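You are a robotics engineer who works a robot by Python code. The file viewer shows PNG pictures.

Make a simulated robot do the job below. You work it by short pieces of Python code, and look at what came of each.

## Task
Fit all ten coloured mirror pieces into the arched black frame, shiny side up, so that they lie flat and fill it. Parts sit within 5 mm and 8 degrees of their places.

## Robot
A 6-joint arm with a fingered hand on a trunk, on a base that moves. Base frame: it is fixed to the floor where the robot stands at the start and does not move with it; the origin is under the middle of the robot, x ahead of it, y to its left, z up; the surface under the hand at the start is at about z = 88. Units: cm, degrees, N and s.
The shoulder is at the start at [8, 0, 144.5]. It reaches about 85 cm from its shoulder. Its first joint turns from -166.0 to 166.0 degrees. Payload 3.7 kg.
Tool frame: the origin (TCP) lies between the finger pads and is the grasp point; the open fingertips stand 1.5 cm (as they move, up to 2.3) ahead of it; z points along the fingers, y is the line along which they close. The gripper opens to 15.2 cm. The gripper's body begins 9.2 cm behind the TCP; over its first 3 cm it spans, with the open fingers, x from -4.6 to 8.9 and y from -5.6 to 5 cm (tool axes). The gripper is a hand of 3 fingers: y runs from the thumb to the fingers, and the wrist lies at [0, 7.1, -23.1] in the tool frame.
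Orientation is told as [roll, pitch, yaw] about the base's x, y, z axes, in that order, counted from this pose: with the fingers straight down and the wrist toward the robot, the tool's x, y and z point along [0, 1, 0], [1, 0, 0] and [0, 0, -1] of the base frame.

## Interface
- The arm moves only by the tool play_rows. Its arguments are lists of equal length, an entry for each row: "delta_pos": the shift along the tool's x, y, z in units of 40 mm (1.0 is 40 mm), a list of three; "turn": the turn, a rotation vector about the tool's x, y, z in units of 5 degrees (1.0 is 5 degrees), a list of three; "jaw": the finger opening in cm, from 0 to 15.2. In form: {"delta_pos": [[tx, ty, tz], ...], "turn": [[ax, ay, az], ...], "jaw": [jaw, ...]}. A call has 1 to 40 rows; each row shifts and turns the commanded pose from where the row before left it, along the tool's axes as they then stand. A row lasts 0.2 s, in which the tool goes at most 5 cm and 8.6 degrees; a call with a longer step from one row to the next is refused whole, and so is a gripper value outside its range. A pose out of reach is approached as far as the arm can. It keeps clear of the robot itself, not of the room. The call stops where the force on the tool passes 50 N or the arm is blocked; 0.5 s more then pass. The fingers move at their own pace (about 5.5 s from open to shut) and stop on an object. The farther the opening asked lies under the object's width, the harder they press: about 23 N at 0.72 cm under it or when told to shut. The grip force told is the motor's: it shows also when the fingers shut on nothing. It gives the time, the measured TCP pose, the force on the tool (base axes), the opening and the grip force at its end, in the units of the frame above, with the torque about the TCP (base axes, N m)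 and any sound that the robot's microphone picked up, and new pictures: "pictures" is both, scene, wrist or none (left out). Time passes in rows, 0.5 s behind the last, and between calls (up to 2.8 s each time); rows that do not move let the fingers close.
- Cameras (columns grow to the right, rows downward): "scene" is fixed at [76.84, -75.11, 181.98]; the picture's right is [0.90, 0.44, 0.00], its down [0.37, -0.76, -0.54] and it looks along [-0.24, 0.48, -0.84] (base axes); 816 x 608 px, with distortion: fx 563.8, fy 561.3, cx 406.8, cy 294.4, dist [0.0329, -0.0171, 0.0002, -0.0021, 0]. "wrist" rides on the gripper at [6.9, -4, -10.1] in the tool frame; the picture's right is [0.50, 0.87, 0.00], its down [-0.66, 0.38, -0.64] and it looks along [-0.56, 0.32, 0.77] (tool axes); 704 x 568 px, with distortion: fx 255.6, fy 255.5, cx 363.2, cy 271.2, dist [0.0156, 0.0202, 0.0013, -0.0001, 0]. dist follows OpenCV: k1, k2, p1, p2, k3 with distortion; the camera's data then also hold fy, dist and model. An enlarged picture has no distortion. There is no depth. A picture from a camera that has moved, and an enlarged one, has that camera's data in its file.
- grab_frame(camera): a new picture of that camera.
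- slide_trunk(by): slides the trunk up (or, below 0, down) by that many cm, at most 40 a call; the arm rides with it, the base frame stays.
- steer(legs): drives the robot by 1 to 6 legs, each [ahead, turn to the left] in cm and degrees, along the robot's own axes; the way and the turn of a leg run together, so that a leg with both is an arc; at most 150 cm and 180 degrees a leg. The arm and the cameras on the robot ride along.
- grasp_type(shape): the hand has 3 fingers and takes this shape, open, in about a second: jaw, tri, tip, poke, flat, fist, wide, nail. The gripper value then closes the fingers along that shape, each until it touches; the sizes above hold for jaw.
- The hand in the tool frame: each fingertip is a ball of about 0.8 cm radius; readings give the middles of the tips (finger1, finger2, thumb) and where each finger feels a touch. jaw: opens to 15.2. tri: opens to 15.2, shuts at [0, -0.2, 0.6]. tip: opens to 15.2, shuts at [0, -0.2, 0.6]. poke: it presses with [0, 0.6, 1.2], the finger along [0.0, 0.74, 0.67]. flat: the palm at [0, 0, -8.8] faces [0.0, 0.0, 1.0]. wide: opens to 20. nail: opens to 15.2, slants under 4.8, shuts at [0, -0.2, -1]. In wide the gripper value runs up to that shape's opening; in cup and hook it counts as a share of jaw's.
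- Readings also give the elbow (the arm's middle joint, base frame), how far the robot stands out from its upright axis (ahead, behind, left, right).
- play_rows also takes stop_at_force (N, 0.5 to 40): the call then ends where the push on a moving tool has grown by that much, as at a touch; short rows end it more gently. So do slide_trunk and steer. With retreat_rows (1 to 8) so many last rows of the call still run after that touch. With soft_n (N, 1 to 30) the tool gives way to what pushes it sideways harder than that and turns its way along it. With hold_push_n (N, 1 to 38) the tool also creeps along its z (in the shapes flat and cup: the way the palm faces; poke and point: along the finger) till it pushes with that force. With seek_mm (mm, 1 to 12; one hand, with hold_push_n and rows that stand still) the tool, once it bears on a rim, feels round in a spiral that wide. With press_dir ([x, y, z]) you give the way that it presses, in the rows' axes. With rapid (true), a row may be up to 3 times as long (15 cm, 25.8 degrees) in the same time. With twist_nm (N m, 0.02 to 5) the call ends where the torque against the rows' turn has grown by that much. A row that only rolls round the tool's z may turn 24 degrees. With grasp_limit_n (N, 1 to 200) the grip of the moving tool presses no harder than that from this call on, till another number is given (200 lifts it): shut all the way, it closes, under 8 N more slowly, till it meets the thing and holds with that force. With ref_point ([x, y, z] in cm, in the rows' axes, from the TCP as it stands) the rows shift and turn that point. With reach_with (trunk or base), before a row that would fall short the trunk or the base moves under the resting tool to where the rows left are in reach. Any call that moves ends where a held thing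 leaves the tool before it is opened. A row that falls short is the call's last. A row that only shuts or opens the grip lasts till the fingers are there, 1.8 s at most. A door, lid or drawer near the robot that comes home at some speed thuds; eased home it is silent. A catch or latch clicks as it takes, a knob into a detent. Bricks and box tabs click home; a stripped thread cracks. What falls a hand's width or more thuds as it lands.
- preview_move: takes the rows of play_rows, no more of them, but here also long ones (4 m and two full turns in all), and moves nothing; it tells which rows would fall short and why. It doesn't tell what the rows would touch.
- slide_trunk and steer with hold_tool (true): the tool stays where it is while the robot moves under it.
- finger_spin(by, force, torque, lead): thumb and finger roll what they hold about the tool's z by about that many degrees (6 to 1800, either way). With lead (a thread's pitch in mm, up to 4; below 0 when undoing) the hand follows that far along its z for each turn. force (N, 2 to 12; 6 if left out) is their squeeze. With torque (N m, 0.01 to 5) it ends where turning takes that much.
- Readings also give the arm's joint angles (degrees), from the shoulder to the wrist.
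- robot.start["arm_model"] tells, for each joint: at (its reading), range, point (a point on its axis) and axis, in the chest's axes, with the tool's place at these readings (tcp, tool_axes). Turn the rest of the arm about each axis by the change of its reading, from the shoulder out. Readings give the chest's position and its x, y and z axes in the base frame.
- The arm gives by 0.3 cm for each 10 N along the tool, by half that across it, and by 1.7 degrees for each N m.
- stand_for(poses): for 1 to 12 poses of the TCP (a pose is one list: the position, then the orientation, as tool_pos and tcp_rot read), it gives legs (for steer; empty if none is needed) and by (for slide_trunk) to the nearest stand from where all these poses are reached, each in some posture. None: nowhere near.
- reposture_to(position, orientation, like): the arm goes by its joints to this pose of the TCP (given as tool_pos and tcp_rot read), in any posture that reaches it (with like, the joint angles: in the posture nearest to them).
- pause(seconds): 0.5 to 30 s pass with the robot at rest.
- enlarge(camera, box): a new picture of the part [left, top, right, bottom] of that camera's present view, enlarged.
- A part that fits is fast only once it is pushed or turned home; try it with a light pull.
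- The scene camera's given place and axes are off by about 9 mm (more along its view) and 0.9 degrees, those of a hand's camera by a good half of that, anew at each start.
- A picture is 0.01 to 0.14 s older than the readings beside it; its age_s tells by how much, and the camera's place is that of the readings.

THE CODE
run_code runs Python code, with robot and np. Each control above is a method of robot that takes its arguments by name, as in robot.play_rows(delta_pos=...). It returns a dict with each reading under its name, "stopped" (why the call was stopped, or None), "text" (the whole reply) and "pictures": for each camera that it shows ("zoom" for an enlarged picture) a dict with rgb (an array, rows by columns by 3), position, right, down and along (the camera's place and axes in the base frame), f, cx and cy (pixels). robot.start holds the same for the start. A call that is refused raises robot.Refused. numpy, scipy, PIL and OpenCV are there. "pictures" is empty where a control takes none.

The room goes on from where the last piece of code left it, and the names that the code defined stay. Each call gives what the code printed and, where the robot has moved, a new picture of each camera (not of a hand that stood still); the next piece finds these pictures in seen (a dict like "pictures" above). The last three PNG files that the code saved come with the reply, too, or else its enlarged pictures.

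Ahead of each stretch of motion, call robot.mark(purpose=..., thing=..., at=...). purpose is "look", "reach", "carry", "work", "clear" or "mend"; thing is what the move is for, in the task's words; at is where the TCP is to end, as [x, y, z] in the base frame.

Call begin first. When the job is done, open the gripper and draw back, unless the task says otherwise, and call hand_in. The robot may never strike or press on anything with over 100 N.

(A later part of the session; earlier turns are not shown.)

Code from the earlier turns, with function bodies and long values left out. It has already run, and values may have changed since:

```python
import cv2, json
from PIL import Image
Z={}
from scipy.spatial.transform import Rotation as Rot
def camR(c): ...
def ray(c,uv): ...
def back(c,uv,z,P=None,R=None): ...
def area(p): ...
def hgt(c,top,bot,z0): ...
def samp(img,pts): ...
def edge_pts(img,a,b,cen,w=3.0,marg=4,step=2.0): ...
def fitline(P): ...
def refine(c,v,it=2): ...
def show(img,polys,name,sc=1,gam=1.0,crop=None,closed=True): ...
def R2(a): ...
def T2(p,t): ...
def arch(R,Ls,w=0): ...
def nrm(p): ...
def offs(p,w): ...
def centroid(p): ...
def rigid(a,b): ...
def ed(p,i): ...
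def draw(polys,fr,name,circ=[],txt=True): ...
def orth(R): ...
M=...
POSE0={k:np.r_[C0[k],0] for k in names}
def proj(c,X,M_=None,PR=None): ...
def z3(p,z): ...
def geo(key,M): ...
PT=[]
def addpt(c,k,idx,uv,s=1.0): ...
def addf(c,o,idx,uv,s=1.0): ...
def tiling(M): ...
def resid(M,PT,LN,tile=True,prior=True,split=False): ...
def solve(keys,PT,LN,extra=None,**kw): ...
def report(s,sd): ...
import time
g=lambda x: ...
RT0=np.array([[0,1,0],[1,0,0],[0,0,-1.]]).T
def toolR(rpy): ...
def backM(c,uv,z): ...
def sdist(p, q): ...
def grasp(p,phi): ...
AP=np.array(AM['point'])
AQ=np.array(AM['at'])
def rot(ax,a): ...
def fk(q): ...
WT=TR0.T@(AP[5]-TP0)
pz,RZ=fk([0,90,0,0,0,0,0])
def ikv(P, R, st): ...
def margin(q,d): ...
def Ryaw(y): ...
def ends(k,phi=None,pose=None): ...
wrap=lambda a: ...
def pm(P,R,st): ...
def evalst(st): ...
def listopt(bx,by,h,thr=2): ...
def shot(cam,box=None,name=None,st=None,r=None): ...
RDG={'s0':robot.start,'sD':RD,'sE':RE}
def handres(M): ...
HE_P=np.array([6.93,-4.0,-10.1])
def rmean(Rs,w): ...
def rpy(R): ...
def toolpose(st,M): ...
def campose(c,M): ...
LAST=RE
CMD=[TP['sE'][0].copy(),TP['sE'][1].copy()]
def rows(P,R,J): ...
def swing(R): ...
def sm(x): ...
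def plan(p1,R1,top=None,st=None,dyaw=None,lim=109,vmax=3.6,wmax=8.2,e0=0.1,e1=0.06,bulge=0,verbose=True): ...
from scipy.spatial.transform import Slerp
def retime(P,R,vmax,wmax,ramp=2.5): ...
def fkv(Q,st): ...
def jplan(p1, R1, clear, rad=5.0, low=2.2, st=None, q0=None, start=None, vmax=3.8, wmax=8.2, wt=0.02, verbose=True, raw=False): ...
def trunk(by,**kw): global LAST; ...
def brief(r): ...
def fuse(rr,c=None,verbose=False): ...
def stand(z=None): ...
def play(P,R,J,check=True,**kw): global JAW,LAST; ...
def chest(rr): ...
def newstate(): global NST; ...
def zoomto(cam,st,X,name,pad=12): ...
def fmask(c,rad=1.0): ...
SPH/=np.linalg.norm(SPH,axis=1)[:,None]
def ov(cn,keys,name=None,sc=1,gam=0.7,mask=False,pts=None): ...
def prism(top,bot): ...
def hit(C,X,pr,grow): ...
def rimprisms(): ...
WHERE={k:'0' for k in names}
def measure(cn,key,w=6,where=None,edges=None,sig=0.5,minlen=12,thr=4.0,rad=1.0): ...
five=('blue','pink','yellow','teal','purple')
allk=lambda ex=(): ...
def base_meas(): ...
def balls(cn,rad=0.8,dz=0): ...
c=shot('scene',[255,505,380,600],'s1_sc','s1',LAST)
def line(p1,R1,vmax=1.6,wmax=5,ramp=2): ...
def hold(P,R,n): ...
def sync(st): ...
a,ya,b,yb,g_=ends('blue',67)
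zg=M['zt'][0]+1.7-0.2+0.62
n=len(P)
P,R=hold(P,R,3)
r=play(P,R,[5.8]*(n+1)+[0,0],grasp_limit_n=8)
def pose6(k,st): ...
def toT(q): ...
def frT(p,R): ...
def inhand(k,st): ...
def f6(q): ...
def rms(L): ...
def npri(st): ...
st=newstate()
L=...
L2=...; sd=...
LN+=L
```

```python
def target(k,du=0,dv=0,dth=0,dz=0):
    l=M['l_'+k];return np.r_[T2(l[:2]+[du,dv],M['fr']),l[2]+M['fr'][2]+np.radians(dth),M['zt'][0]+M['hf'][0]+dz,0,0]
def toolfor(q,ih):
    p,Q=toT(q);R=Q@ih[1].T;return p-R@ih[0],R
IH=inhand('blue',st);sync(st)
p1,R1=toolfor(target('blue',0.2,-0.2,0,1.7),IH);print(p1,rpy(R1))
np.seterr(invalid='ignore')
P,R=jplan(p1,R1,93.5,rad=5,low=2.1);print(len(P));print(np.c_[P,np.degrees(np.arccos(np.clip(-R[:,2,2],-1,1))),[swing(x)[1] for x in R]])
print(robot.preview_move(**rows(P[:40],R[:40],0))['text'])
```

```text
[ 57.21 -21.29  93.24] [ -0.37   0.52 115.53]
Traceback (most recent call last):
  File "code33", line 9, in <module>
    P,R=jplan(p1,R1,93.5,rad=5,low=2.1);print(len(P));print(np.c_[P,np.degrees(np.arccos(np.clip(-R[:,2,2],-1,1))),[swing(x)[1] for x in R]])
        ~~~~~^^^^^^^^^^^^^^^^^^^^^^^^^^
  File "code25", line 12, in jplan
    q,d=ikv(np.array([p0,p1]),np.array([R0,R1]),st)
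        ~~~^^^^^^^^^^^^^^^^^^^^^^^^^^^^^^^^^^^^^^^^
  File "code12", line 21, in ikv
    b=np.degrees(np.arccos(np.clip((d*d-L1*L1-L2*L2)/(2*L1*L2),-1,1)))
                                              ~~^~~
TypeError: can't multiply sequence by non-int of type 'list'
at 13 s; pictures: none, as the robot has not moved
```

```python
def ikv(P,R,st):
    L1=np.linalg.norm(AP[3]-AP[1]);L2=np.linalg.norm(AP[5]-AP[3])
    e1=np.degrees(np.arcsin((AP[3]-AP[1])[2]/L1))-AQ[1];e2=np.degrees(np.arcsin((AP[5]-AP[3])[2]/L2))-AQ[1]-AQ[3]
    B=rot([0,0,1],st[2]);w=(P+R@WT-[st[0],st[1],0])@B-[7.99,0.02,0];w[:,2]-=st[3]
    az=np.degrees(np.arctan2(w[:,1],w[:,0]));d=np.linalg.norm(w,axis=1);el=np.degrees(np.arcsin(w[:,2]/d))
    b=np.degrees(np.arccos(np.clip((d*d-L1*L1-L2*L2)/(2*L1*L2),-1,1)))
    a1=el-np.degrees(np.arctan2(L2*np.sin(np.radians(b)),L1+L2*np.cos(np.radians(b))))
    q1=a1-e1;q3=a1+b-e2-q1
    F=Rot.from_euler('ZY',np.c_[az,-(q1+q3-90)],degrees=True).as_matrix()
    e=Rot.from_matrix(F.transpose(0,2,1)@B.T@R@RZ.T).as_euler('XYX',degrees=True)
    return np.c_[-az,q1,0*az,q3,e[:,0],-e[:,1],e[:,2]],d
P,R=jplan(p1,R1,93.5,rad=5,low=2.1);print(len(P));print(np.c_[P,np.degrees(np.arccos(np.clip(-R[:,2,2],-1,1))),[swing(x)[1] for x in R]])
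print(robot.preview_move(**rows(P[:40],R[:40],0))['text'])
```

```text
len 62 of 46 tilt 41 low 93.0 ztop 98.4 xmax 74 d [59.34 37.13] 
 q min [ -60.    8.    0.   38.  -43. -111. -122.] max [ 13.  56.   0. 121.  40. -83.  97.] end [ -60.    8.    0.  119.  -43. -111. -122.]
37
[[  60.02  -66.79   91.44    0.33 -156.3 ]
 [  60.63  -66.58   92.47    1.69 -151.65]
 [  61.59  -66.22   93.93    4.13 -143.94]
 [  62.55  -65.84   95.09    6.73 -136.28]
 [  63.51  -65.46   96.      9.44 -128.65]
 [  64.49  -65.08   96.69   12.22 -121.03]
 [  65.48  -64.7    97.19   15.05 -113.41]
 [  66.47  -64.34   97.54   17.91 -105.77]
 [  67.45  -63.99   97.77   20.76  -98.1 ]
 [  68.42  -63.64   97.91   23.55  -90.38]
 [  69.37  -63.28   97.99   26.26  -82.58]
 [  70.29  -62.9    98.03   28.85  -74.7 ]
 [  71.15  -62.48   98.06   31.29  -66.73]
 [  71.93  -62.03   98.1    33.59  -58.66]
 [  72.61  -61.5    98.15   35.67  -50.48]
 [  73.16  -60.87   98.2    37.49  -42.19]
 [  73.57  -60.11   98.26   38.97  -33.79]
 [  73.81  -59.2    98.31   40.05  -25.28]
 [  73.88  -58.12   98.35   40.68  -16.7 ]
 [  73.76  -56.87   98.36   40.81   -8.09]
 [  73.46  -55.45   98.34   40.45    0.51]
 [  72.99  -53.87   98.3    39.6     9.06]
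 [  72.35  -52.13   98.24   38.33   17.51]
 [  71.58  -50.27   98.16   36.66   25.85]
 [  70.7   -48.3    98.09   34.67   34.07]
 [  69.75  -46.22   98.02   32.4    42.16]
 [  68.73  -44.06   97.94   29.89   50.12]
 [  67.65  -41.81   97.84   27.16   57.96]
 [  66.52  -39.48   97.69   24.23   65.67]
 [  65.33  -37.05   97.47   21.13   73.27]
 [  64.07  -34.54   97.16   17.87   80.77]
 [  62.75  -31.93   96.73   14.47   88.16]
 [  61.37  -29.24   96.14   10.94   95.47]
 [  59.95  -26.47   95.36    7.31  102.71]
 [  58.47  -23.63   94.31    3.57  109.87]
 [  57.54  -21.88   93.53    1.31  114.12]
 [  57.21  -21.29   93.24    0.64  115.54]]
every row is in reach
fingertips at the last pose, as now bent (base frame): [[54.6, -21.0, 92.4], [59.0, -18.9, 92.4], [58.6, -23.9, 92.5]]
at 13 s; pictures: scene, wrist
```

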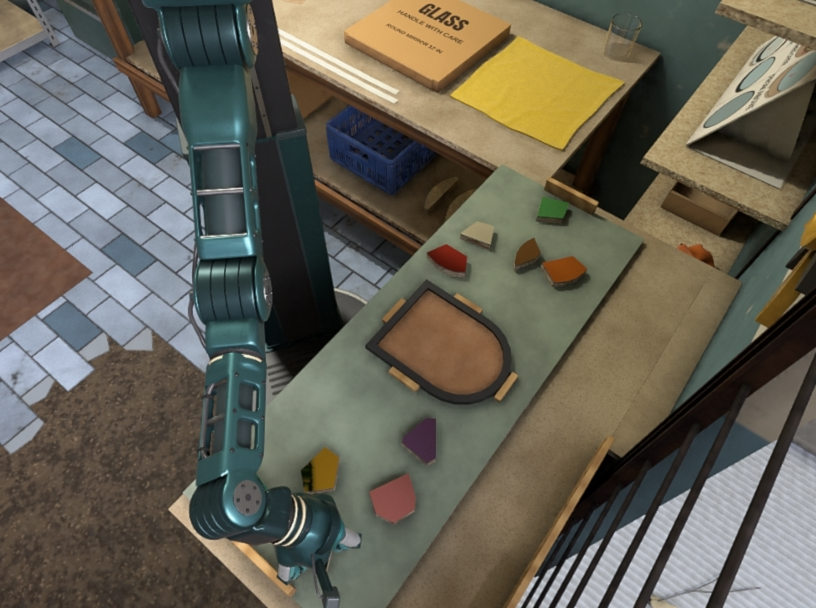

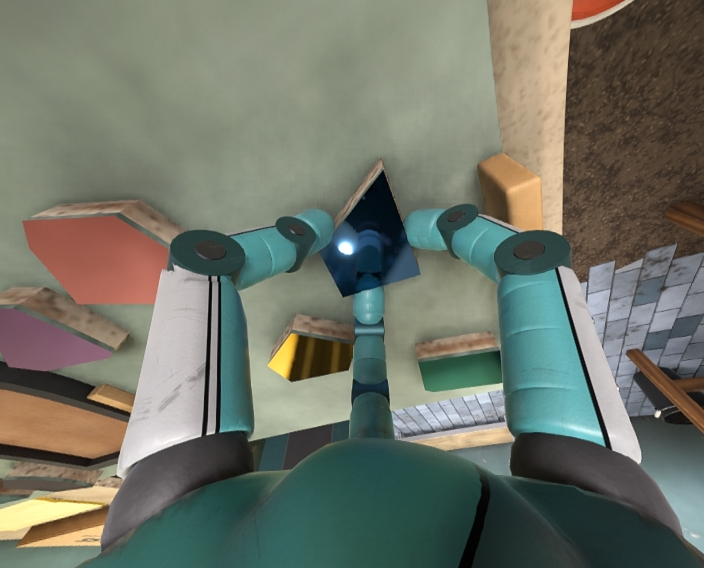

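```python
def carry(p1,R1,clear=93.5,up=0.8,down=0.0,wt=0.035,**kw):
    s0=(CMD[0]+[0,0,up],CMD[1]);P,R=jplan(np.array(p1)+[0,0,down],R1,clear,start=s0,raw=True,wt=wt,**kw)
    if up: P=np.r_[[CMD[0]],P];R=np.r_[[CMD[1]],R]
    if down: P=np.r_[P,[p1]];R=np.r_[R,[R1]]
    P,R=retime(P,R,4.0,8.4,2.2);print('rows',len(P),'tilt',np.degrees(np.arccos(np.clip(-R[:,2,2],-1,1))).max().round());return P,R
P,R=carry(p1,R1)
robot.mark(purpose='carry',thing='blue mirror piece',at=[float(p1[0]),float(p1[1]),92.0])
r=play(P,R,0)
```

```text
len 61 of 46 tilt 30 low 93.1 ztop 97.9 xmax 75 d [59.05 37.13] 
 q min [ -60.    8.    0.   37.  -43. -111. -122.] max [ 13.  59.   0. 119.  40. -85.  99.] end [ -60.    8.    0.  119.  -43. -111. -122.]
rows 36 tilt 30.0
t 20.7 stop None pos [ 57.28 -21.32  93.  ] [ -0.07   0.78 115.33] err [ 0.07 -0.03 -0.24] [-0.36  0.16 -0.21] 
  F [0.5, 0.6, -1.3] w 4.24 grip 7.8 chest [18.32, -17.39, 136.53] q [-60.7, 8.0, 0.0, 118.4, -43.6, -111.1, -121.7] 
  tips [[2.38, 1.38, 0.61], [-2.53, 1.48, 0.59], [0.02, -2.89, 0.56]] {'touch': [[1.95, 1.04, 0.64], [-2.07, 0.85, 0.58], [-0.06, -2.31, 0.67]], "joints allow a turn about the tool's z of": [0.0, -60.0]}
at 21 s; pictures: scene, wrist
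```

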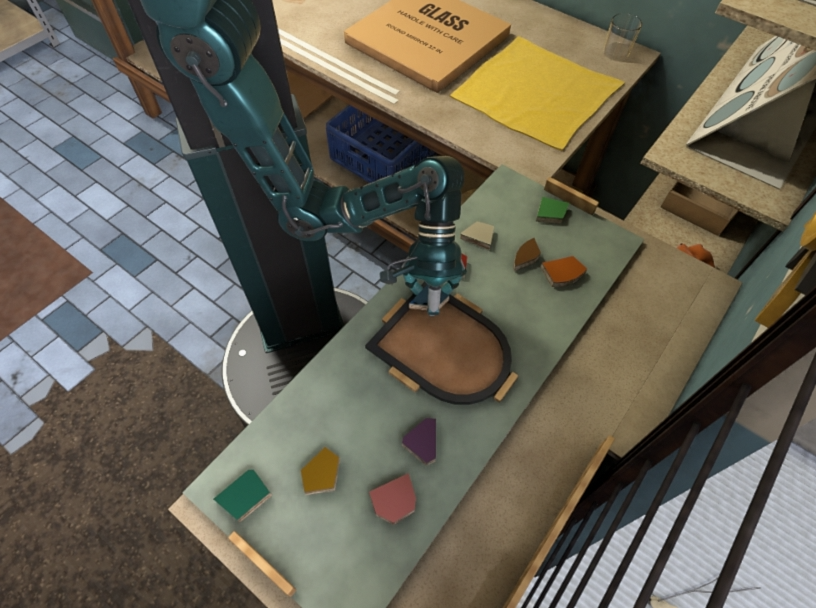

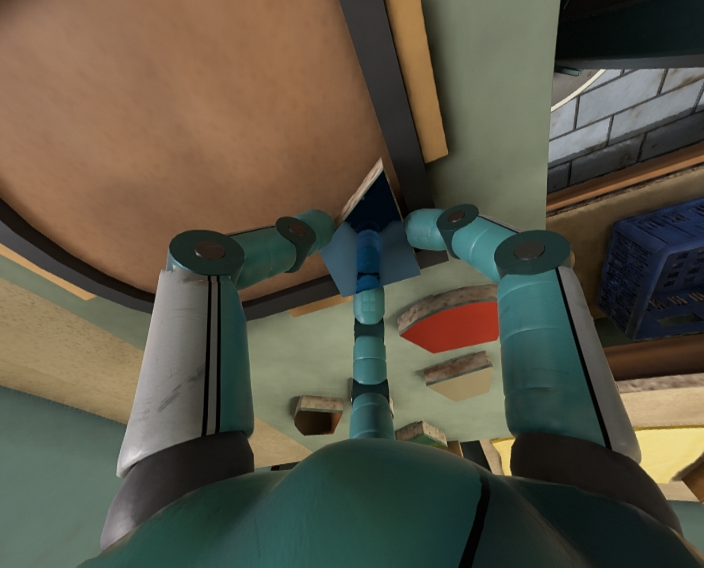

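```python
_fm=fmask
def fmask(c,rad=1.0):
    m=_fm(c,rad)
    if 'st' not in c: return m
    p,R=toolpose(c['st'],M)
    if c['cam']=='scene':
        a=np.radians(np.arange(0,360,15));cyl=lambda r,z:np.c_[r*np.cos(a),r*np.sin(a),0*a+z]
        for X in (np.r_[cyl(5.2,-8.8),cyl(5.2,-14)],np.r_[[0,0,-14]+SPH*4.5,WT+SPH*6],np.r_[HE_P+[.8,-.5,-1]+SPH*2.4,[3,-1.7,-14]+SPH*1.5]):
            cv2.fillConvexPoly(m,cv2.convexHull(proj(c,p+X@R.T).astype(np.int32)),1)
    else:
        H,W=m.shape;v=(np.arange(H)-c['cy'])/c['f'];m[v>0.63]=1
    return m
def inview(cn,X,mg=0):
    c=Z[cn];PR=campose(c,M)
    if ((X-PR[0])@PR[1])[:,2].min()<3: return False
    uv=proj(c,X);H,W=c['rgb'].shape[:2];return ((uv>-mg).all(1)&(uv<[W+mg,H+mg]).all(1)).any()
def statics(cns,w,skip=(),frame=True):
    L=[]
    for cn in cns:
        if frame:
            for o in (('in','out','floor') if w>4 else ('in','out','floor','base')): L+=measure(cn,('F',o),w,minlen=25,thr=5)
        for j,s in WHERE.items():
            if j not in skip and inview(cn,geo((j,'top',s),M)): L+=measure(cn,(j,'top',s),w,minlen=18)
    return L
def prune(L,thr=1.5):
    out=[]
    for l,r_ in zip(L,resid(M,[],L,split=True)):
        e=np.abs(r_*l[4]).reshape(-1,2).max(1).repeat(2)<thr
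        if e.any(): out.append((l[0],l[1],l[2][e],l[3][e],l[4][e]))
    return out
def summ(L):
    r_=np.concatenate([x*l[4] for l,x in zip(L,resid(M,[],L,split=True))]) if L else np.array([0.]);return 'n %d rms %.2f'%(len(r_)//2,np.sqrt(np.mean(r_**2)))
QUAD={'q1':[0,0,352,284],'q2':[352,0,704,284],'q3':[0,170,352,454],'q4':[352,170,704,454]}
def locate_tool(st,skip=()):
    cns=[st+'_'+q for q in QUAD]
    for w in (10,5,3):
        L=statics(cns,w,skip);s,sd=solve(['n_'+st],[],L,npri(st),tile=False,prior=False)
    L=prune(L);s,sd=solve(['n_'+st],[],L,npri(st),tile=False,prior=False)
    print('tool',summ(L),'n',np.degrees(M['n_'+st][:3]),M['n_'+st][3:],'sd',sd['n_'+st][3:].round(3),'->',toolpose(st,M)[0],rpy(toolpose(st,M)[1]));return L
def fitpiece(k,st,cns,ws=(14,5,3),pri=(1,1,.2,.3,.06,.06),bot=True):
    key='p_%s_%s'%(k,st);q0=M[key].copy();pri=np.array(pri)[:len(q0)]
    for w in ws:
        Lp=[]
        for cn in cns:
            sc=Z[cn]['cam']=='scene'
            if sc and w>5 and len(cns)>1: continue
            Lp+=measure(cn,(k,'top',st),w)+(measure(cn,(k,'bot',st),w,sig=1) if w<5 and bot else [])
        s,sd=solve([key],[],Lp,lambda N:(N[key]-q0)/pri,tile=False,prior=False)
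    Lp=prune(Lp,2);s,sd=solve([key],[],Lp,lambda N:(N[key]-q0)/pri,tile=False,prior=False)
    print(k,summ(Lp),f6(pose6(k,st)),'sd',sd[key].round(3).tolist());return Lp
def rel(k,st=None,q=None):
    q=pose6(k,st) if q is None else q;t=target(k);d=R2(-M['fr'][2])@(q[:2]-t[:2])
    print('  %s vs place: du %.3f dv %.3f dth %.2f dz %.3f tilt %.2f %.2f'%(k,d[0],d[1],wrap(np.degrees(q[2]-t[2])),q[3]-t[3],*np.degrees(q[4:])))
def clear_(k,q):
    p,Q=toT(q);poly=(z3(M['s_'+k],0)@Q.T+p)[:,:2];F=geo(('F','in'),M)[:,:2];NF=nrm(F);d=-((poly[:,None]-F[None])*NF).sum(-1).max(0)
    out={'wall%d'%j:round(float(d[j]),3) for j in range(len(F)) if d[j]<0.4}
    for j,s in WHERE.items():
        if j==k: continue
        o=geo((j,'top',s),M)[:,:2];dd=min(sdist(o,poly)[0].min(),sdist(poly,o)[0].min())
        if dd<0.8: out[j]=round(float(dd),3)
    return out
def locate(k,ih,pic=True):
    st=newstate();M['n_'+st]=np.zeros(6)
    def guess():
        p,R=toolpose(st,M);M['p_%s_%s'%(k,st)]=frT(p+R@ih[0],R@ih[1]);WHERE[k]=st
    guess()
    for q,b_ in QUAD.items(): shot('wrist',b_,st+'_'+q,st,LAST)
    X=np.r_[geo((k,'top',st),M),geo((k,'bot',st),M)];zoomto('wrist',st,X,st+'_p',25);zoomto('scene',st,X,st+'_s',25)
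    L=locate_tool(st,(k,));guess();Lp=fitpiece(k,st,[st+'_p',st+'_s']);rel(k,st)
    if pic:
        ks=[(k,'top',st),(k,'bot',st),('F','in')]
        a_=ov(st+'_p',ks,pts=Lp);b_=ov(st+'_s',ks,pts=Lp);Image.fromarray(np.c_['1',a_,b_[18:588]]).save('im/a.png')
    return st,L,Lp
st,L,Lp=locate('blue',IH);rms(Lp)
ims=[ov(st+'_'+q,[('F','in'),('F','out')],pts=L) for q in QUAD]
Image.fromarray(np.r_[np.c_['1',ims[0],ims[1]],np.c_['1',ims[2],ims[3]]]).save('im/b.png')
print(IH[0],inhand('blue',st)[0],Rot.from_matrix(IH[1].T@inhand('blue',st)[1]).as_rotvec(degrees=True))
```

```text
poses [ 57.22 -21.37  93.04  -0.1    0.8  115.3 ] [ 57.34 -21.26  92.96  -0.05   0.77 115.36] [ 57.5  -21.15  92.93  -0.06   0.81 115.34]
tool n 32 rms 0.15 n [-0.12  0.12 -0.08] [ 0.01 -0.07  0.04] sd [0.01 0.01 0.01] -> [ 57.33 -21.35  93.03] [  0.09   0.85 115.25]
blue n 10 rms 0.17 xy 55.520 -20.402 z 91.042 yaw -87.15 tilt -0.91 0.23 sd [0.009, 0.009, 0.002, 0.014, 0.003, 0.004]
  blue vs place: du 0.319 dv -0.274 dth -0.26 dz 1.527 tilt -0.91 0.23
   s3_p ('blue', 'top') [0 1 2 3] max 0.3 rms 0.15
   s3_p ('blue', 'bot') [1] max 0.4 rms 0.28
   s3_s ('blue', 'top') [0 1 2] max 0.2 rms 0.12
   s3_s ('blue', 'bot') [1 2] max 0.3 rms 0.20
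[1.21 1.68 2.01] [1.23 1.66 1.97] [ 0.03 -0.42  0.02]
at 21 s; pictures: a.png, b.png
```

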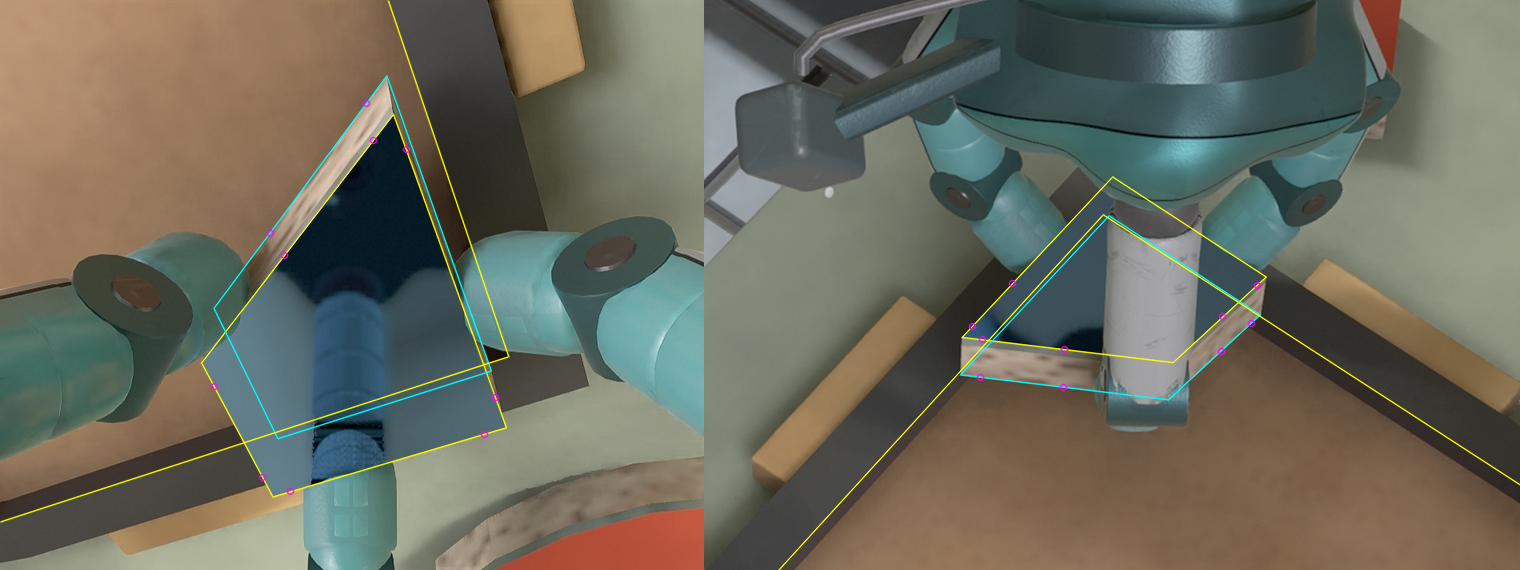

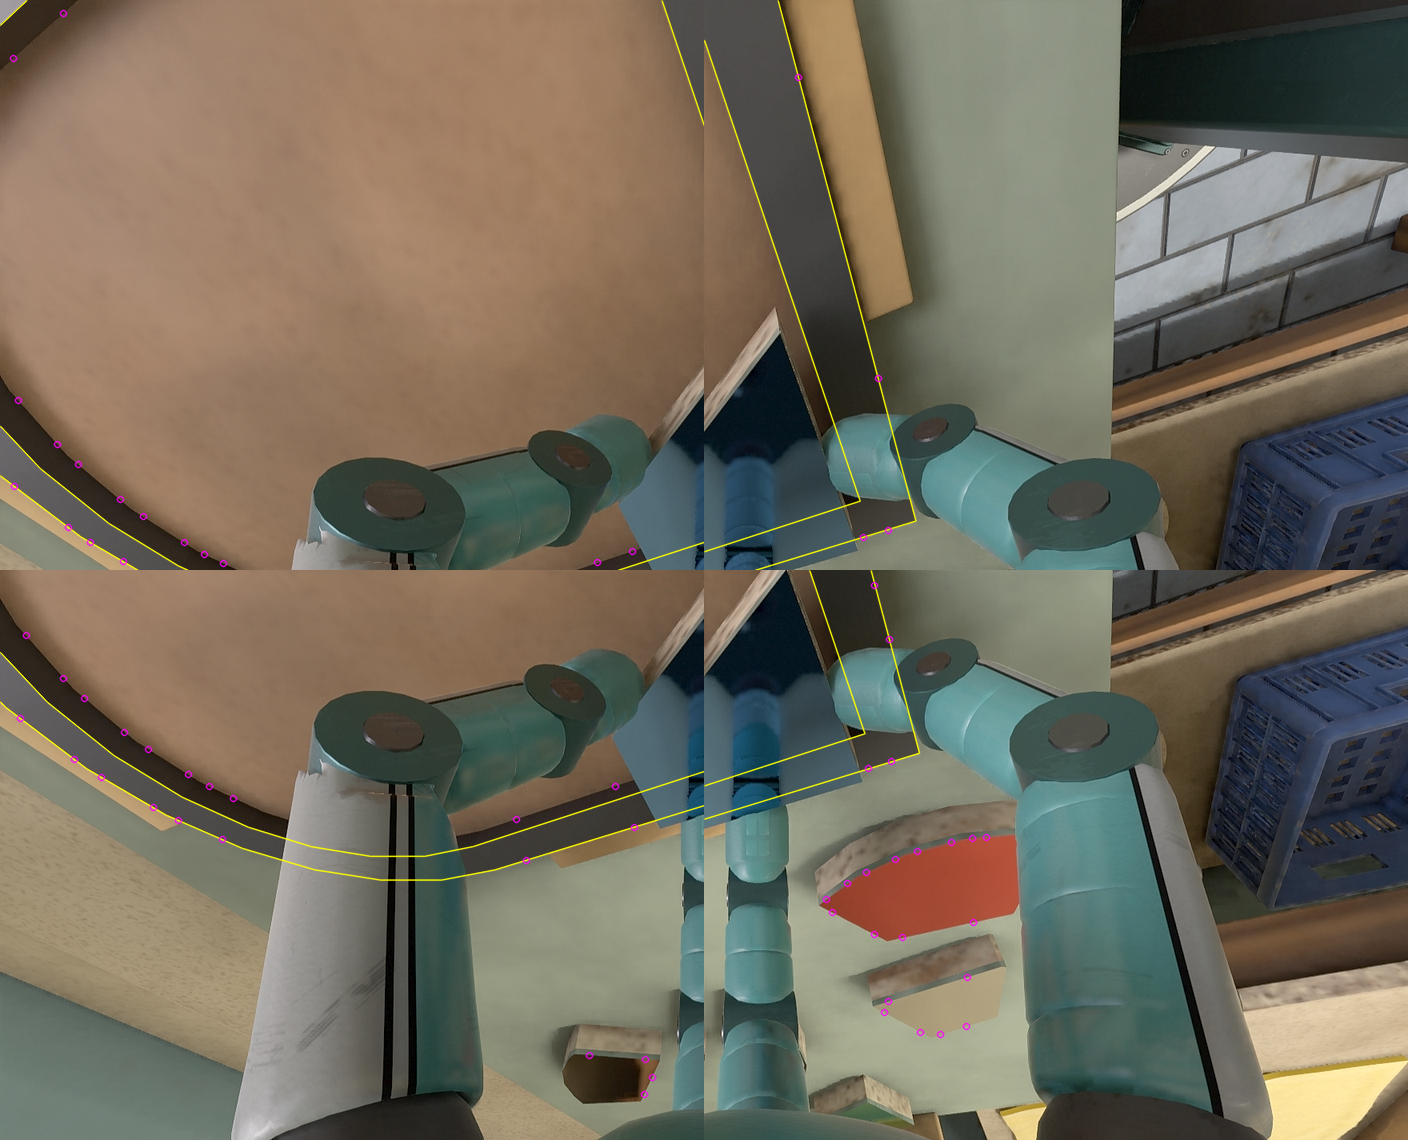

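```python
LN+=L+Lp
PT=[(c,key,idx,uv,s*3) for c,key,idx,uv,s in PT]
LN=prune(LN,1.2)
t=time.time();s,sd=solve(allk(('p_blue_s2',)),PT,LN);report(s,sd);print(time.time()-t);rel('blue',st)
print(clear_('blue',target('blue')))
IH=inhand('blue',st);sync(st)
def through(qs,ih,steps):
    P=[];R=[];p0,R0=CMD
    for q,n in zip(qs,steps):
        p,Rr=toolfor(q,ih);sl=Slerp([0,1],Rot.from_matrix([R0,Rr]))
        for x in np.arange(1,n+1)/n: P.append(p0+x*(p-p0));R.append(sl(x).as_matrix())
        p0,R0=p,Rr
    return np.array(P),np.array(R)
P,R=through([target('blue',.07,-.07,0,0.9),target('blue',-0.01,0.01,0,0.62),target('blue',-0.01,0.01,0,0.12)],IH,[3,3,7])
r=play(P,R,0,stop_at_force=2.0);print(r['text'])
st,L,Lp=locate('blue',IH);print(clear_('blue',pose6('blue',st)))
```

```text
cost 41.38733323643516 881
sc [ 0.072  0.672 -0.111] [ 0.533 -0.05   1.664] sd [0.039 0.045 0.04 ] [0.076 0.105 0.159]
wc [0.225 0.222 0.317] [-0.375  0.062  0.018] sd [0.05  0.049 0.05 ] [0.02  0.103 0.126]
zt [88.959] sd [0.162]
th [1.699] sd [0.01]
hr [1.296] sd [0.017]
hf [0.505] sd [0.016]
fr [ 53.691 -26.139  -0.207] sd [0.026 0.029 0.001]
fd [ 7.807 13.003  1.379] sd [0.008 0.012 0.005]
gap [0.094 0.059] sd [0.018 0.02 ]
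ins [-0.] sd [0.005]
9.514505624771118
  blue vs place: du 0.320 dv -0.271 dth -0.30 dz 1.531 tilt -0.82 0.19
{'wall0': 0.06, 'wall14': 0.056}
t 23.3 stop stopped in row 11: the force on the tool changed by as much as was asked; the commanded pose now lies on the row's line, as far along as the tool got pos [ 57.06 -20.98  92.06] [ -0.54   0.01 115.81] err [ 0.01 -0.01  0.47] [0.14 0.05 0.24] 
  F [0.3, -0.5, 1.2] w 4.15 grip 8.0 chest [18.3, -17.39, 136.53] q [-60.6, 6.7, 0.0, 118.1, -42.0, -109.7, -120.2] 
  tips [[2.38, 1.38, 0.61], [-2.53, 1.48, 0.59], [0.02, -2.89, 0.56]] {'touch': [[1.99, 1.11, 0.62], [-2.12, 1.04, 0.6], [-0.07, -2.28, 0.63]], "joints allow a turn about the tool's z of": [10.0, -60.0], 'stopped in row 11': "the force on the tool changed by as much as was asked; the commanded pose now lies on the row's line, as far along as the tool got"}
time_s: 23.3
tool_pos: [57.07, -20.97, 92.09]
tcp_rot: [-0.5, 0.1, 115.8]
ft_force: [0.3, -0.5, 1.2]
ft_torque: [-0.01, 0.03, -0.02]
gripper_width: 4.15
finger_force: 8.0
shape: jaw
fingertips: [[2.38, 1.38, 0.61], [-2.53, 1.48, 0.59], [0.02, -2.89, 0.56]]
touch: [[1.99, 1.11, 0.62], [-2.12, 1.04, 0.6], [-0.07, -2.28, 0.63]]
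joint angles: [-60.6, 6.7, 0.0, 118.1, -42.0, -109.7, -120.2]
elbow: [31.17, -21.13, 102.96]
joints allow a turn about the tool's z of: [10.0, -60.0]
trunk travel left (down, up): [-72.6, 11.4]
robot x, y, heading: [18.42, -16.9, -45.2]
stands out: [37.1, 26.8, 32.7, 30.4]
chest position: [18.3, -17.39, 136.53]
chest axes: [[0.706, -0.7082, 0.0], [0.7082, 0.706, 0.0], [0.0, 0.0, 1.0]]
stopped in row 11: the force on the tool changed by as much as was asked; the commanded pose now lies on the row's line, as far along as the tool got
  poses [ 57.07 -20.97  92.09  -0.5    0.1  115.8 ] [ 57.06 -20.99  92.03  -0.58  -0.07 115.81] [ 57.16 -20.76  92.05  -0.56  -0.01 115.8 ]
tool n 27 rms 0.18 n [ 0.03 -0.02 -0.  ] [-0.02 -0.08  0.02] sd [0.01 0.01 0.01] -> [ 57.06 -21.02  92.08] [ -0.57  -0.01 115.8 ]
blue n 10 rms 0.83 xy 55.263 -19.970 z 90.061 yaw -86.68 tilt 1.14 -0.18 sd [0.012, 0.017, 0.002, 0.028, 0.007, 0.006]
  blue vs place: du 0.007 dv 0.028 dth 0.19 dz 0.597 tilt 1.14 -0.18
{'wall0': 0.063, 'wall14': 0.017}
at 23 s; pictures: scene, wrist, a.png
```

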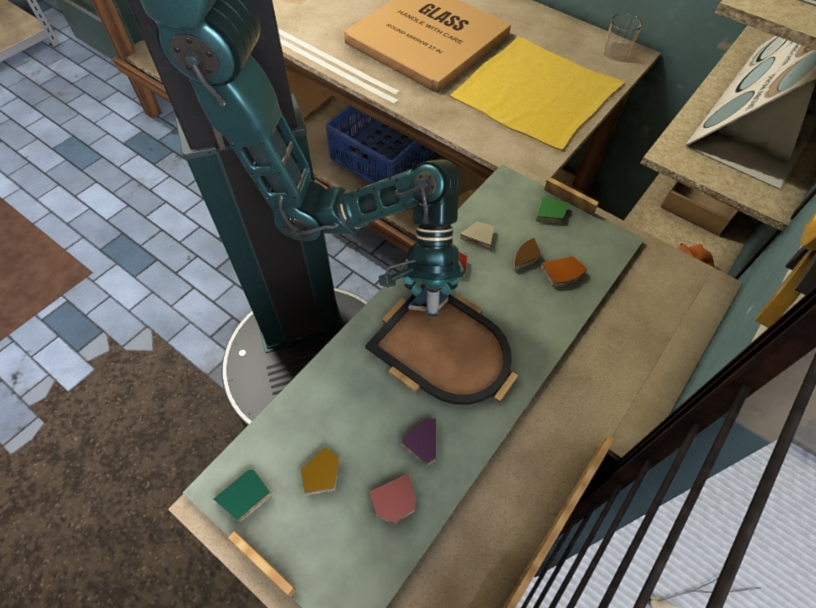

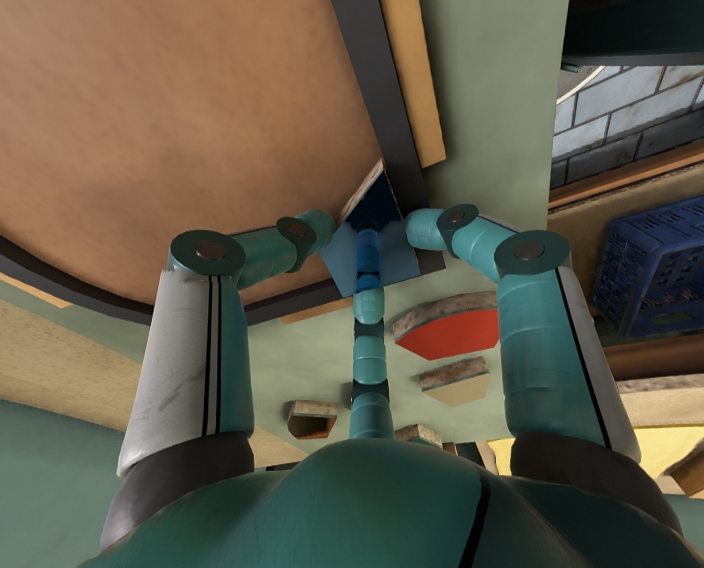

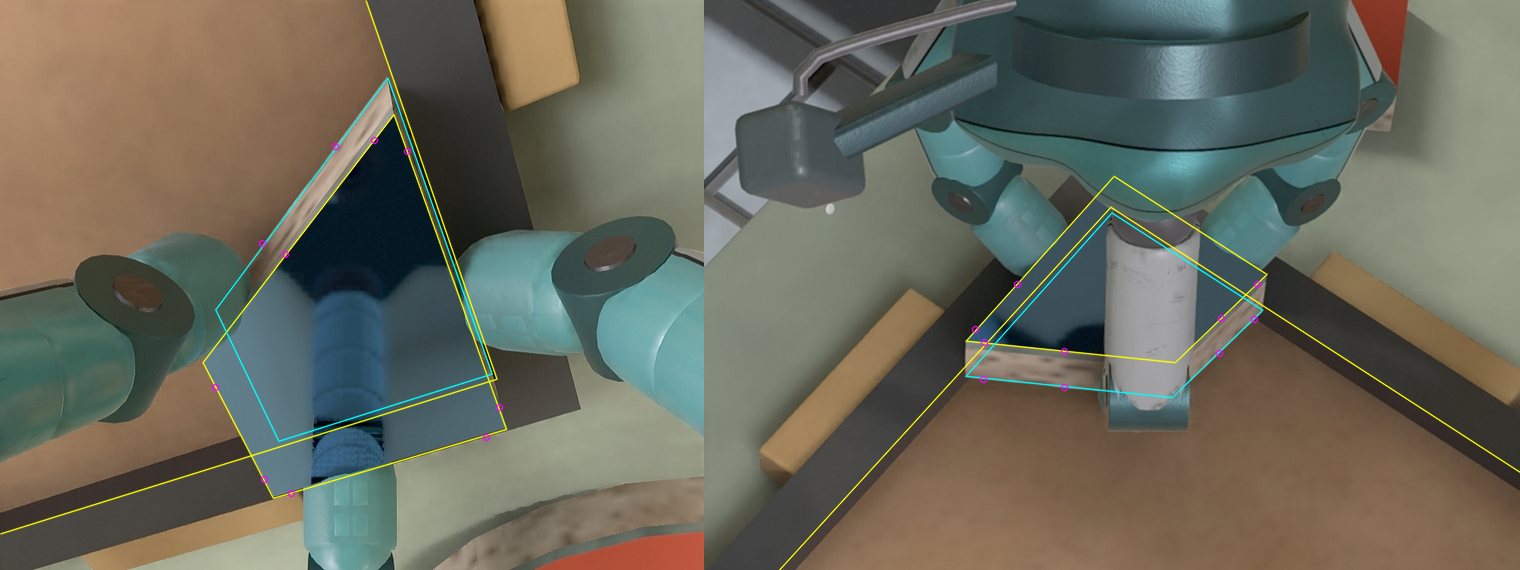

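```python
p_,R_=toolpose(st,M);M['p_blue_'+st]=frT(p_+R_@IH[0],R_@IH[1]);Lp=fitpiece('blue',st,[st+'_p',st+'_s'],(3,3),(.1,.1,.02,.05,.01,.01));rel('blue',st);rms(Lp);print(clear_('blue',pose6('blue',st)))
sync(st)
robot.mark(purpose='clear',thing='blue mirror piece',at=[float(x) for x in CMD[0]+[0,0,0.1]])
r=play(np.array([CMD[0]]),np.array([CMD[1]]),5.3)
def placed(k,pic=True):
    q=pose6(k,WHERE[k]);st=newstate();M['n_'+st]=np.zeros(6);M['p_%s_%s'%(k,st)]=np.r_[q[:3],M['zt'][0]+M['hf'][0],0,0];WHERE[k]=st
    for q_,b_ in QUAD.items(): shot('wrist',b_,st+'_'+q_,st,LAST)
    X=np.r_[geo((k,'top',st),M),geo((k,'bot',st),M)];zoomto('wrist',st,X,st+'_p',30);zoomto('scene',st,X,st+'_s',25)
    L=locate_tool(st,(k,));Lp=fitpiece(k,st,[st+'_p',st+'_s'],(8,4,3));rel(k,st);print(clear_(k,pose6(k,st)))
    ks=[(k,'top',st)];Image.fromarray(np.c_['1',ov(st+'_p',ks,pts=Lp),ov(st+'_s',ks,pts=Lp)[18:588]]).save('im/a.png');return st,L,Lp
st,L,Lp=placed('blue')
```

```text
blue n 10 rms 0.84 xy 55.262 -19.979 z 90.056 yaw -86.65 tilt 0.94 -0.18 sd [0.011, 0.016, 0.002, 0.024, 0.007, 0.005]
  blue vs place: du 0.007 dv 0.019 dth 0.22 dz 0.592 tilt 0.94 -0.18
   s4_p ('blue', 'top') [0 1 2 3] max 1.9 rms 0.85
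   s4_p ('blue', 'bot') [1] max 1.4 rms 1.38
   s4_s ('blue', 'top') [0 1 2] max 0.7 rms 0.38
   s4_s ('blue', 'bot') [1 2] max 1.2 rms 0.96
{'wall0': 0.063, 'wall14': 0.024}
t 24.8 stop None pos [ 57.06 -20.98  92.06] [ -0.54   0.01 115.81] err [-0.    0.04 -0.03] [-0.04  0.02  0.  ] 
  F [0.2, -0.6, 0.7] w 5.35 grip 0.1 chest [18.3, -17.39, 136.53] q [-60.6, 6.7, 0.0, 118.1, -42.0, -109.7, -120.2] 
  tips [[3.03, 1.82, 0.5], [-3.09, 1.76, 0.56], [0.02, -3.31, 0.58]] {'mean force': [0.18, -0.24, 1.3], 'touch': [[3.2, 1.35, 1.48], None, None], "joints allow a turn about the tool's z of": [10.0, -60.0]}
  poses [ 57.06 -20.97  92.08  -0.5    0.1  115.8 ] [ 57.06 -20.99  92.03  -0.58  -0.07 115.81] [ 57.15 -20.76  92.04  -0.57  -0.01 115.8 ]
tool n 28 rms 0.18 n [ 0.05 -0.02  0.01] [-0.03 -0.09  0.03] sd [0.01 0.01 0.01] -> [ 57.04 -21.03  92.08] [ -0.59  -0.03 115.82]
blue n 7 rms 0.13 xy 55.404 -20.068 z 89.459 yaw -87.16 tilt -0.05 -0.07 sd [0.017, 0.016, 0.003, 0.025, 0.004, 0.008]
  blue vs place: du 0.164 dv -0.038 dth -0.29 dz -0.004 tilt -0.05 -0.07
{'wall0': 0.2, 'wall14': 0.093}
at 25 s; pictures: scene, wrist, a.png
```

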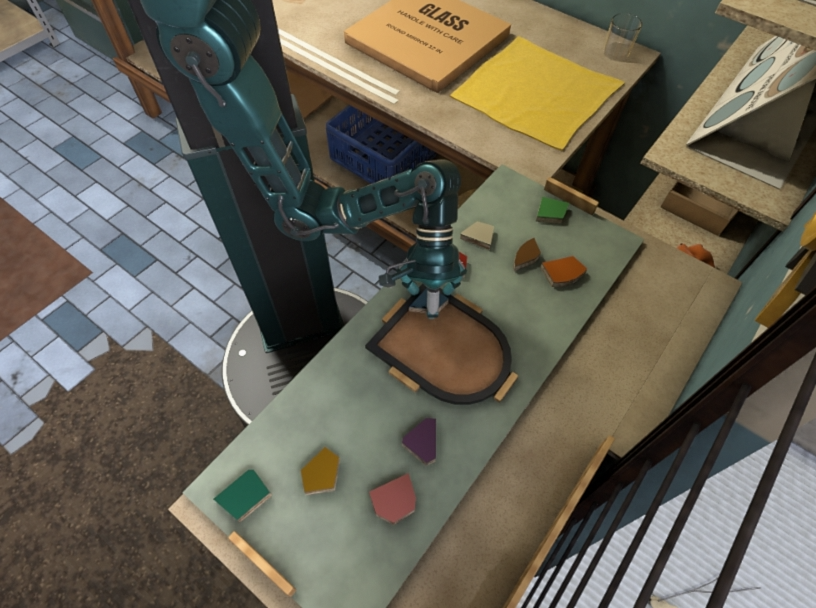

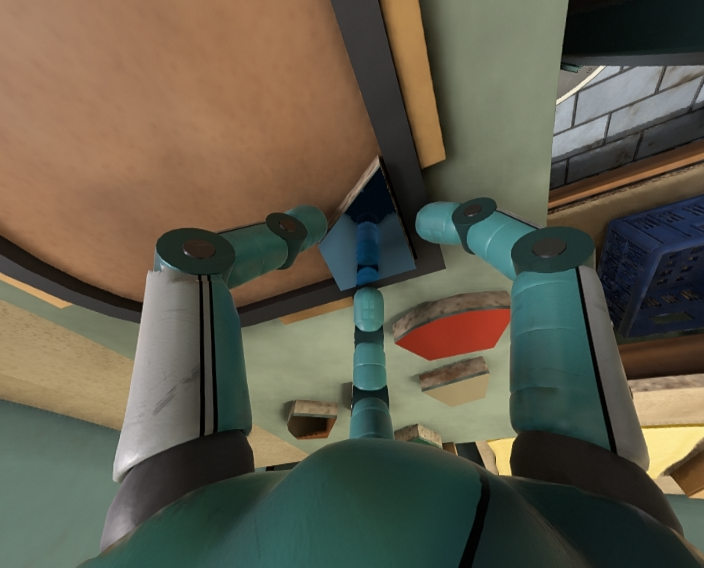

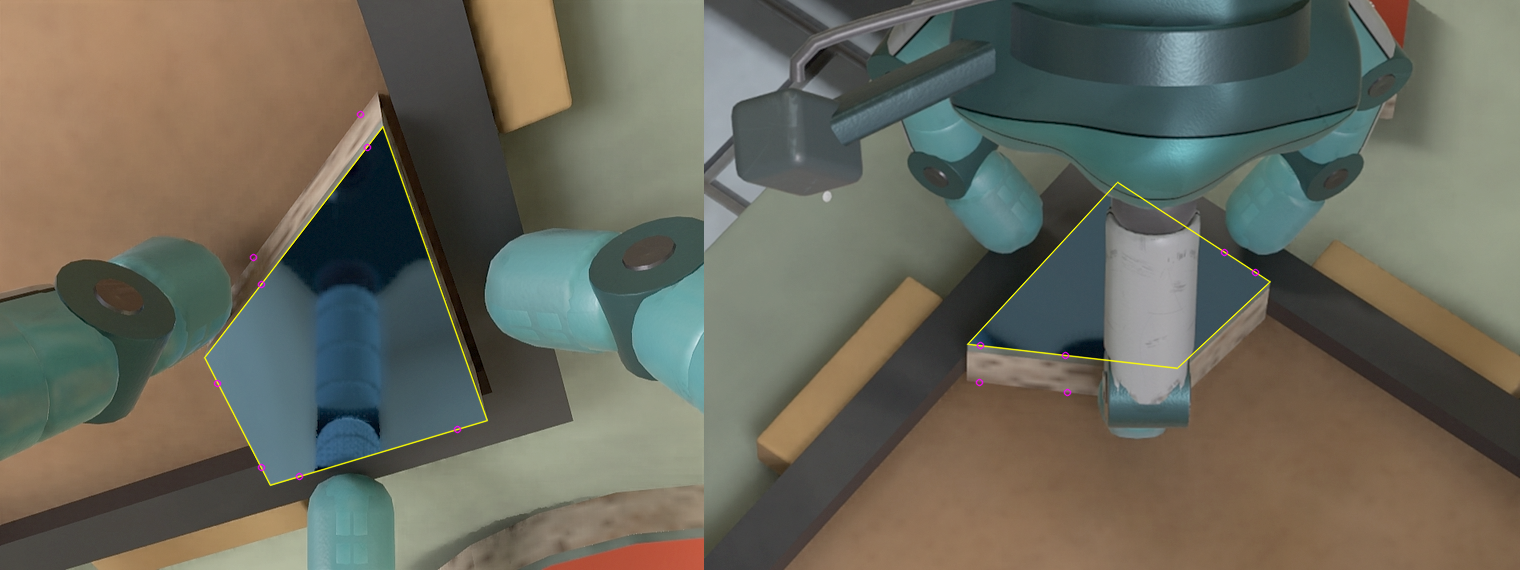

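```python
def fdir(du,dv,dz=0): return np.r_[R2(M['fr'][2])@[du,dv],dz]
def tipsworld(st):
    p,R=toolpose(st,M);return p+np.array(RDG[st]['fingertips'])@R.T
print(sdist(geo(('blue','top',st),M)[:,:2],tipsworld(st)[:,:2])[0])
sync(st);d_=fdir(-0.87,0.5)
P=np.array([CMD[0]+d_*x+[0,0,0.14] for x in (0.16,0.3,0.42,0.52)]);R=np.array([CMD[1]]*4)
robot.mark(purpose='work',thing='blue mirror piece',at=[float(x) for x in P[-1]])
r=play(P,R,5.3,stop_at_force=2.5)
st,L,Lp=placed('blue');print(sdist(geo(('blue','top',st),M)[:,:2],tipsworld(st)[:,:2])[0])
```

```text
[1.49 1.28 0.9 ]
t 26.0 stop None pos [ 56.65 -20.61  92.13] [ -0.52   0.06 115.81] err [-0.    0.07 -0.09] [-0.11  0.02 -0.01] 
  F [-0.1, -1.3, 0.5] w 5.1 grip 0.2 chest [18.32, -17.4, 136.53] q [-61.5, 6.4, 0.0, 118.7, -42.5, -110.4, -119.9] 
  tips [[3.0, 1.77, 0.66], [-3.03, 1.69, 0.66], [0.04, -3.4, 0.6]] {'touch': [None, None, [-0.12, -2.74, 0.79]], "joints allow a turn about the tool's z of": [0.0, -60.0]}
  poses [ 56.61 -20.58  92.14  -0.5    0.1  115.8 ] [ 56.7  -20.64  92.13  -0.54   0.02 115.81] [ 56.91 -20.57  92.17  -0.6    0.06 115.81]
tool n 29 rms 0.18 n [ 0.07 -0.02  0.03] [ 0.03 -0.08  0.06] sd [0.01 0.01 0.01] -> [ 56.73 -20.68  92.2 ] [ -0.58   0.01 115.83]
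blue n 6 rms 0.31 xy 55.316 -20.027 z 89.559 yaw -86.31 tilt -1.25 1.01 sd [0.027, 0.016, 0.006, 0.021, 0.005, 0.01]
  blue vs place: du 0.070 dv -0.017 dth 0.56 dz 0.096 tilt -1.25 1.01
{'wall0': 0.117, 'wall14': 0.035}
[1.76 1.36 0.67]
at 26 s; pictures: scene, wrist, a.png
```

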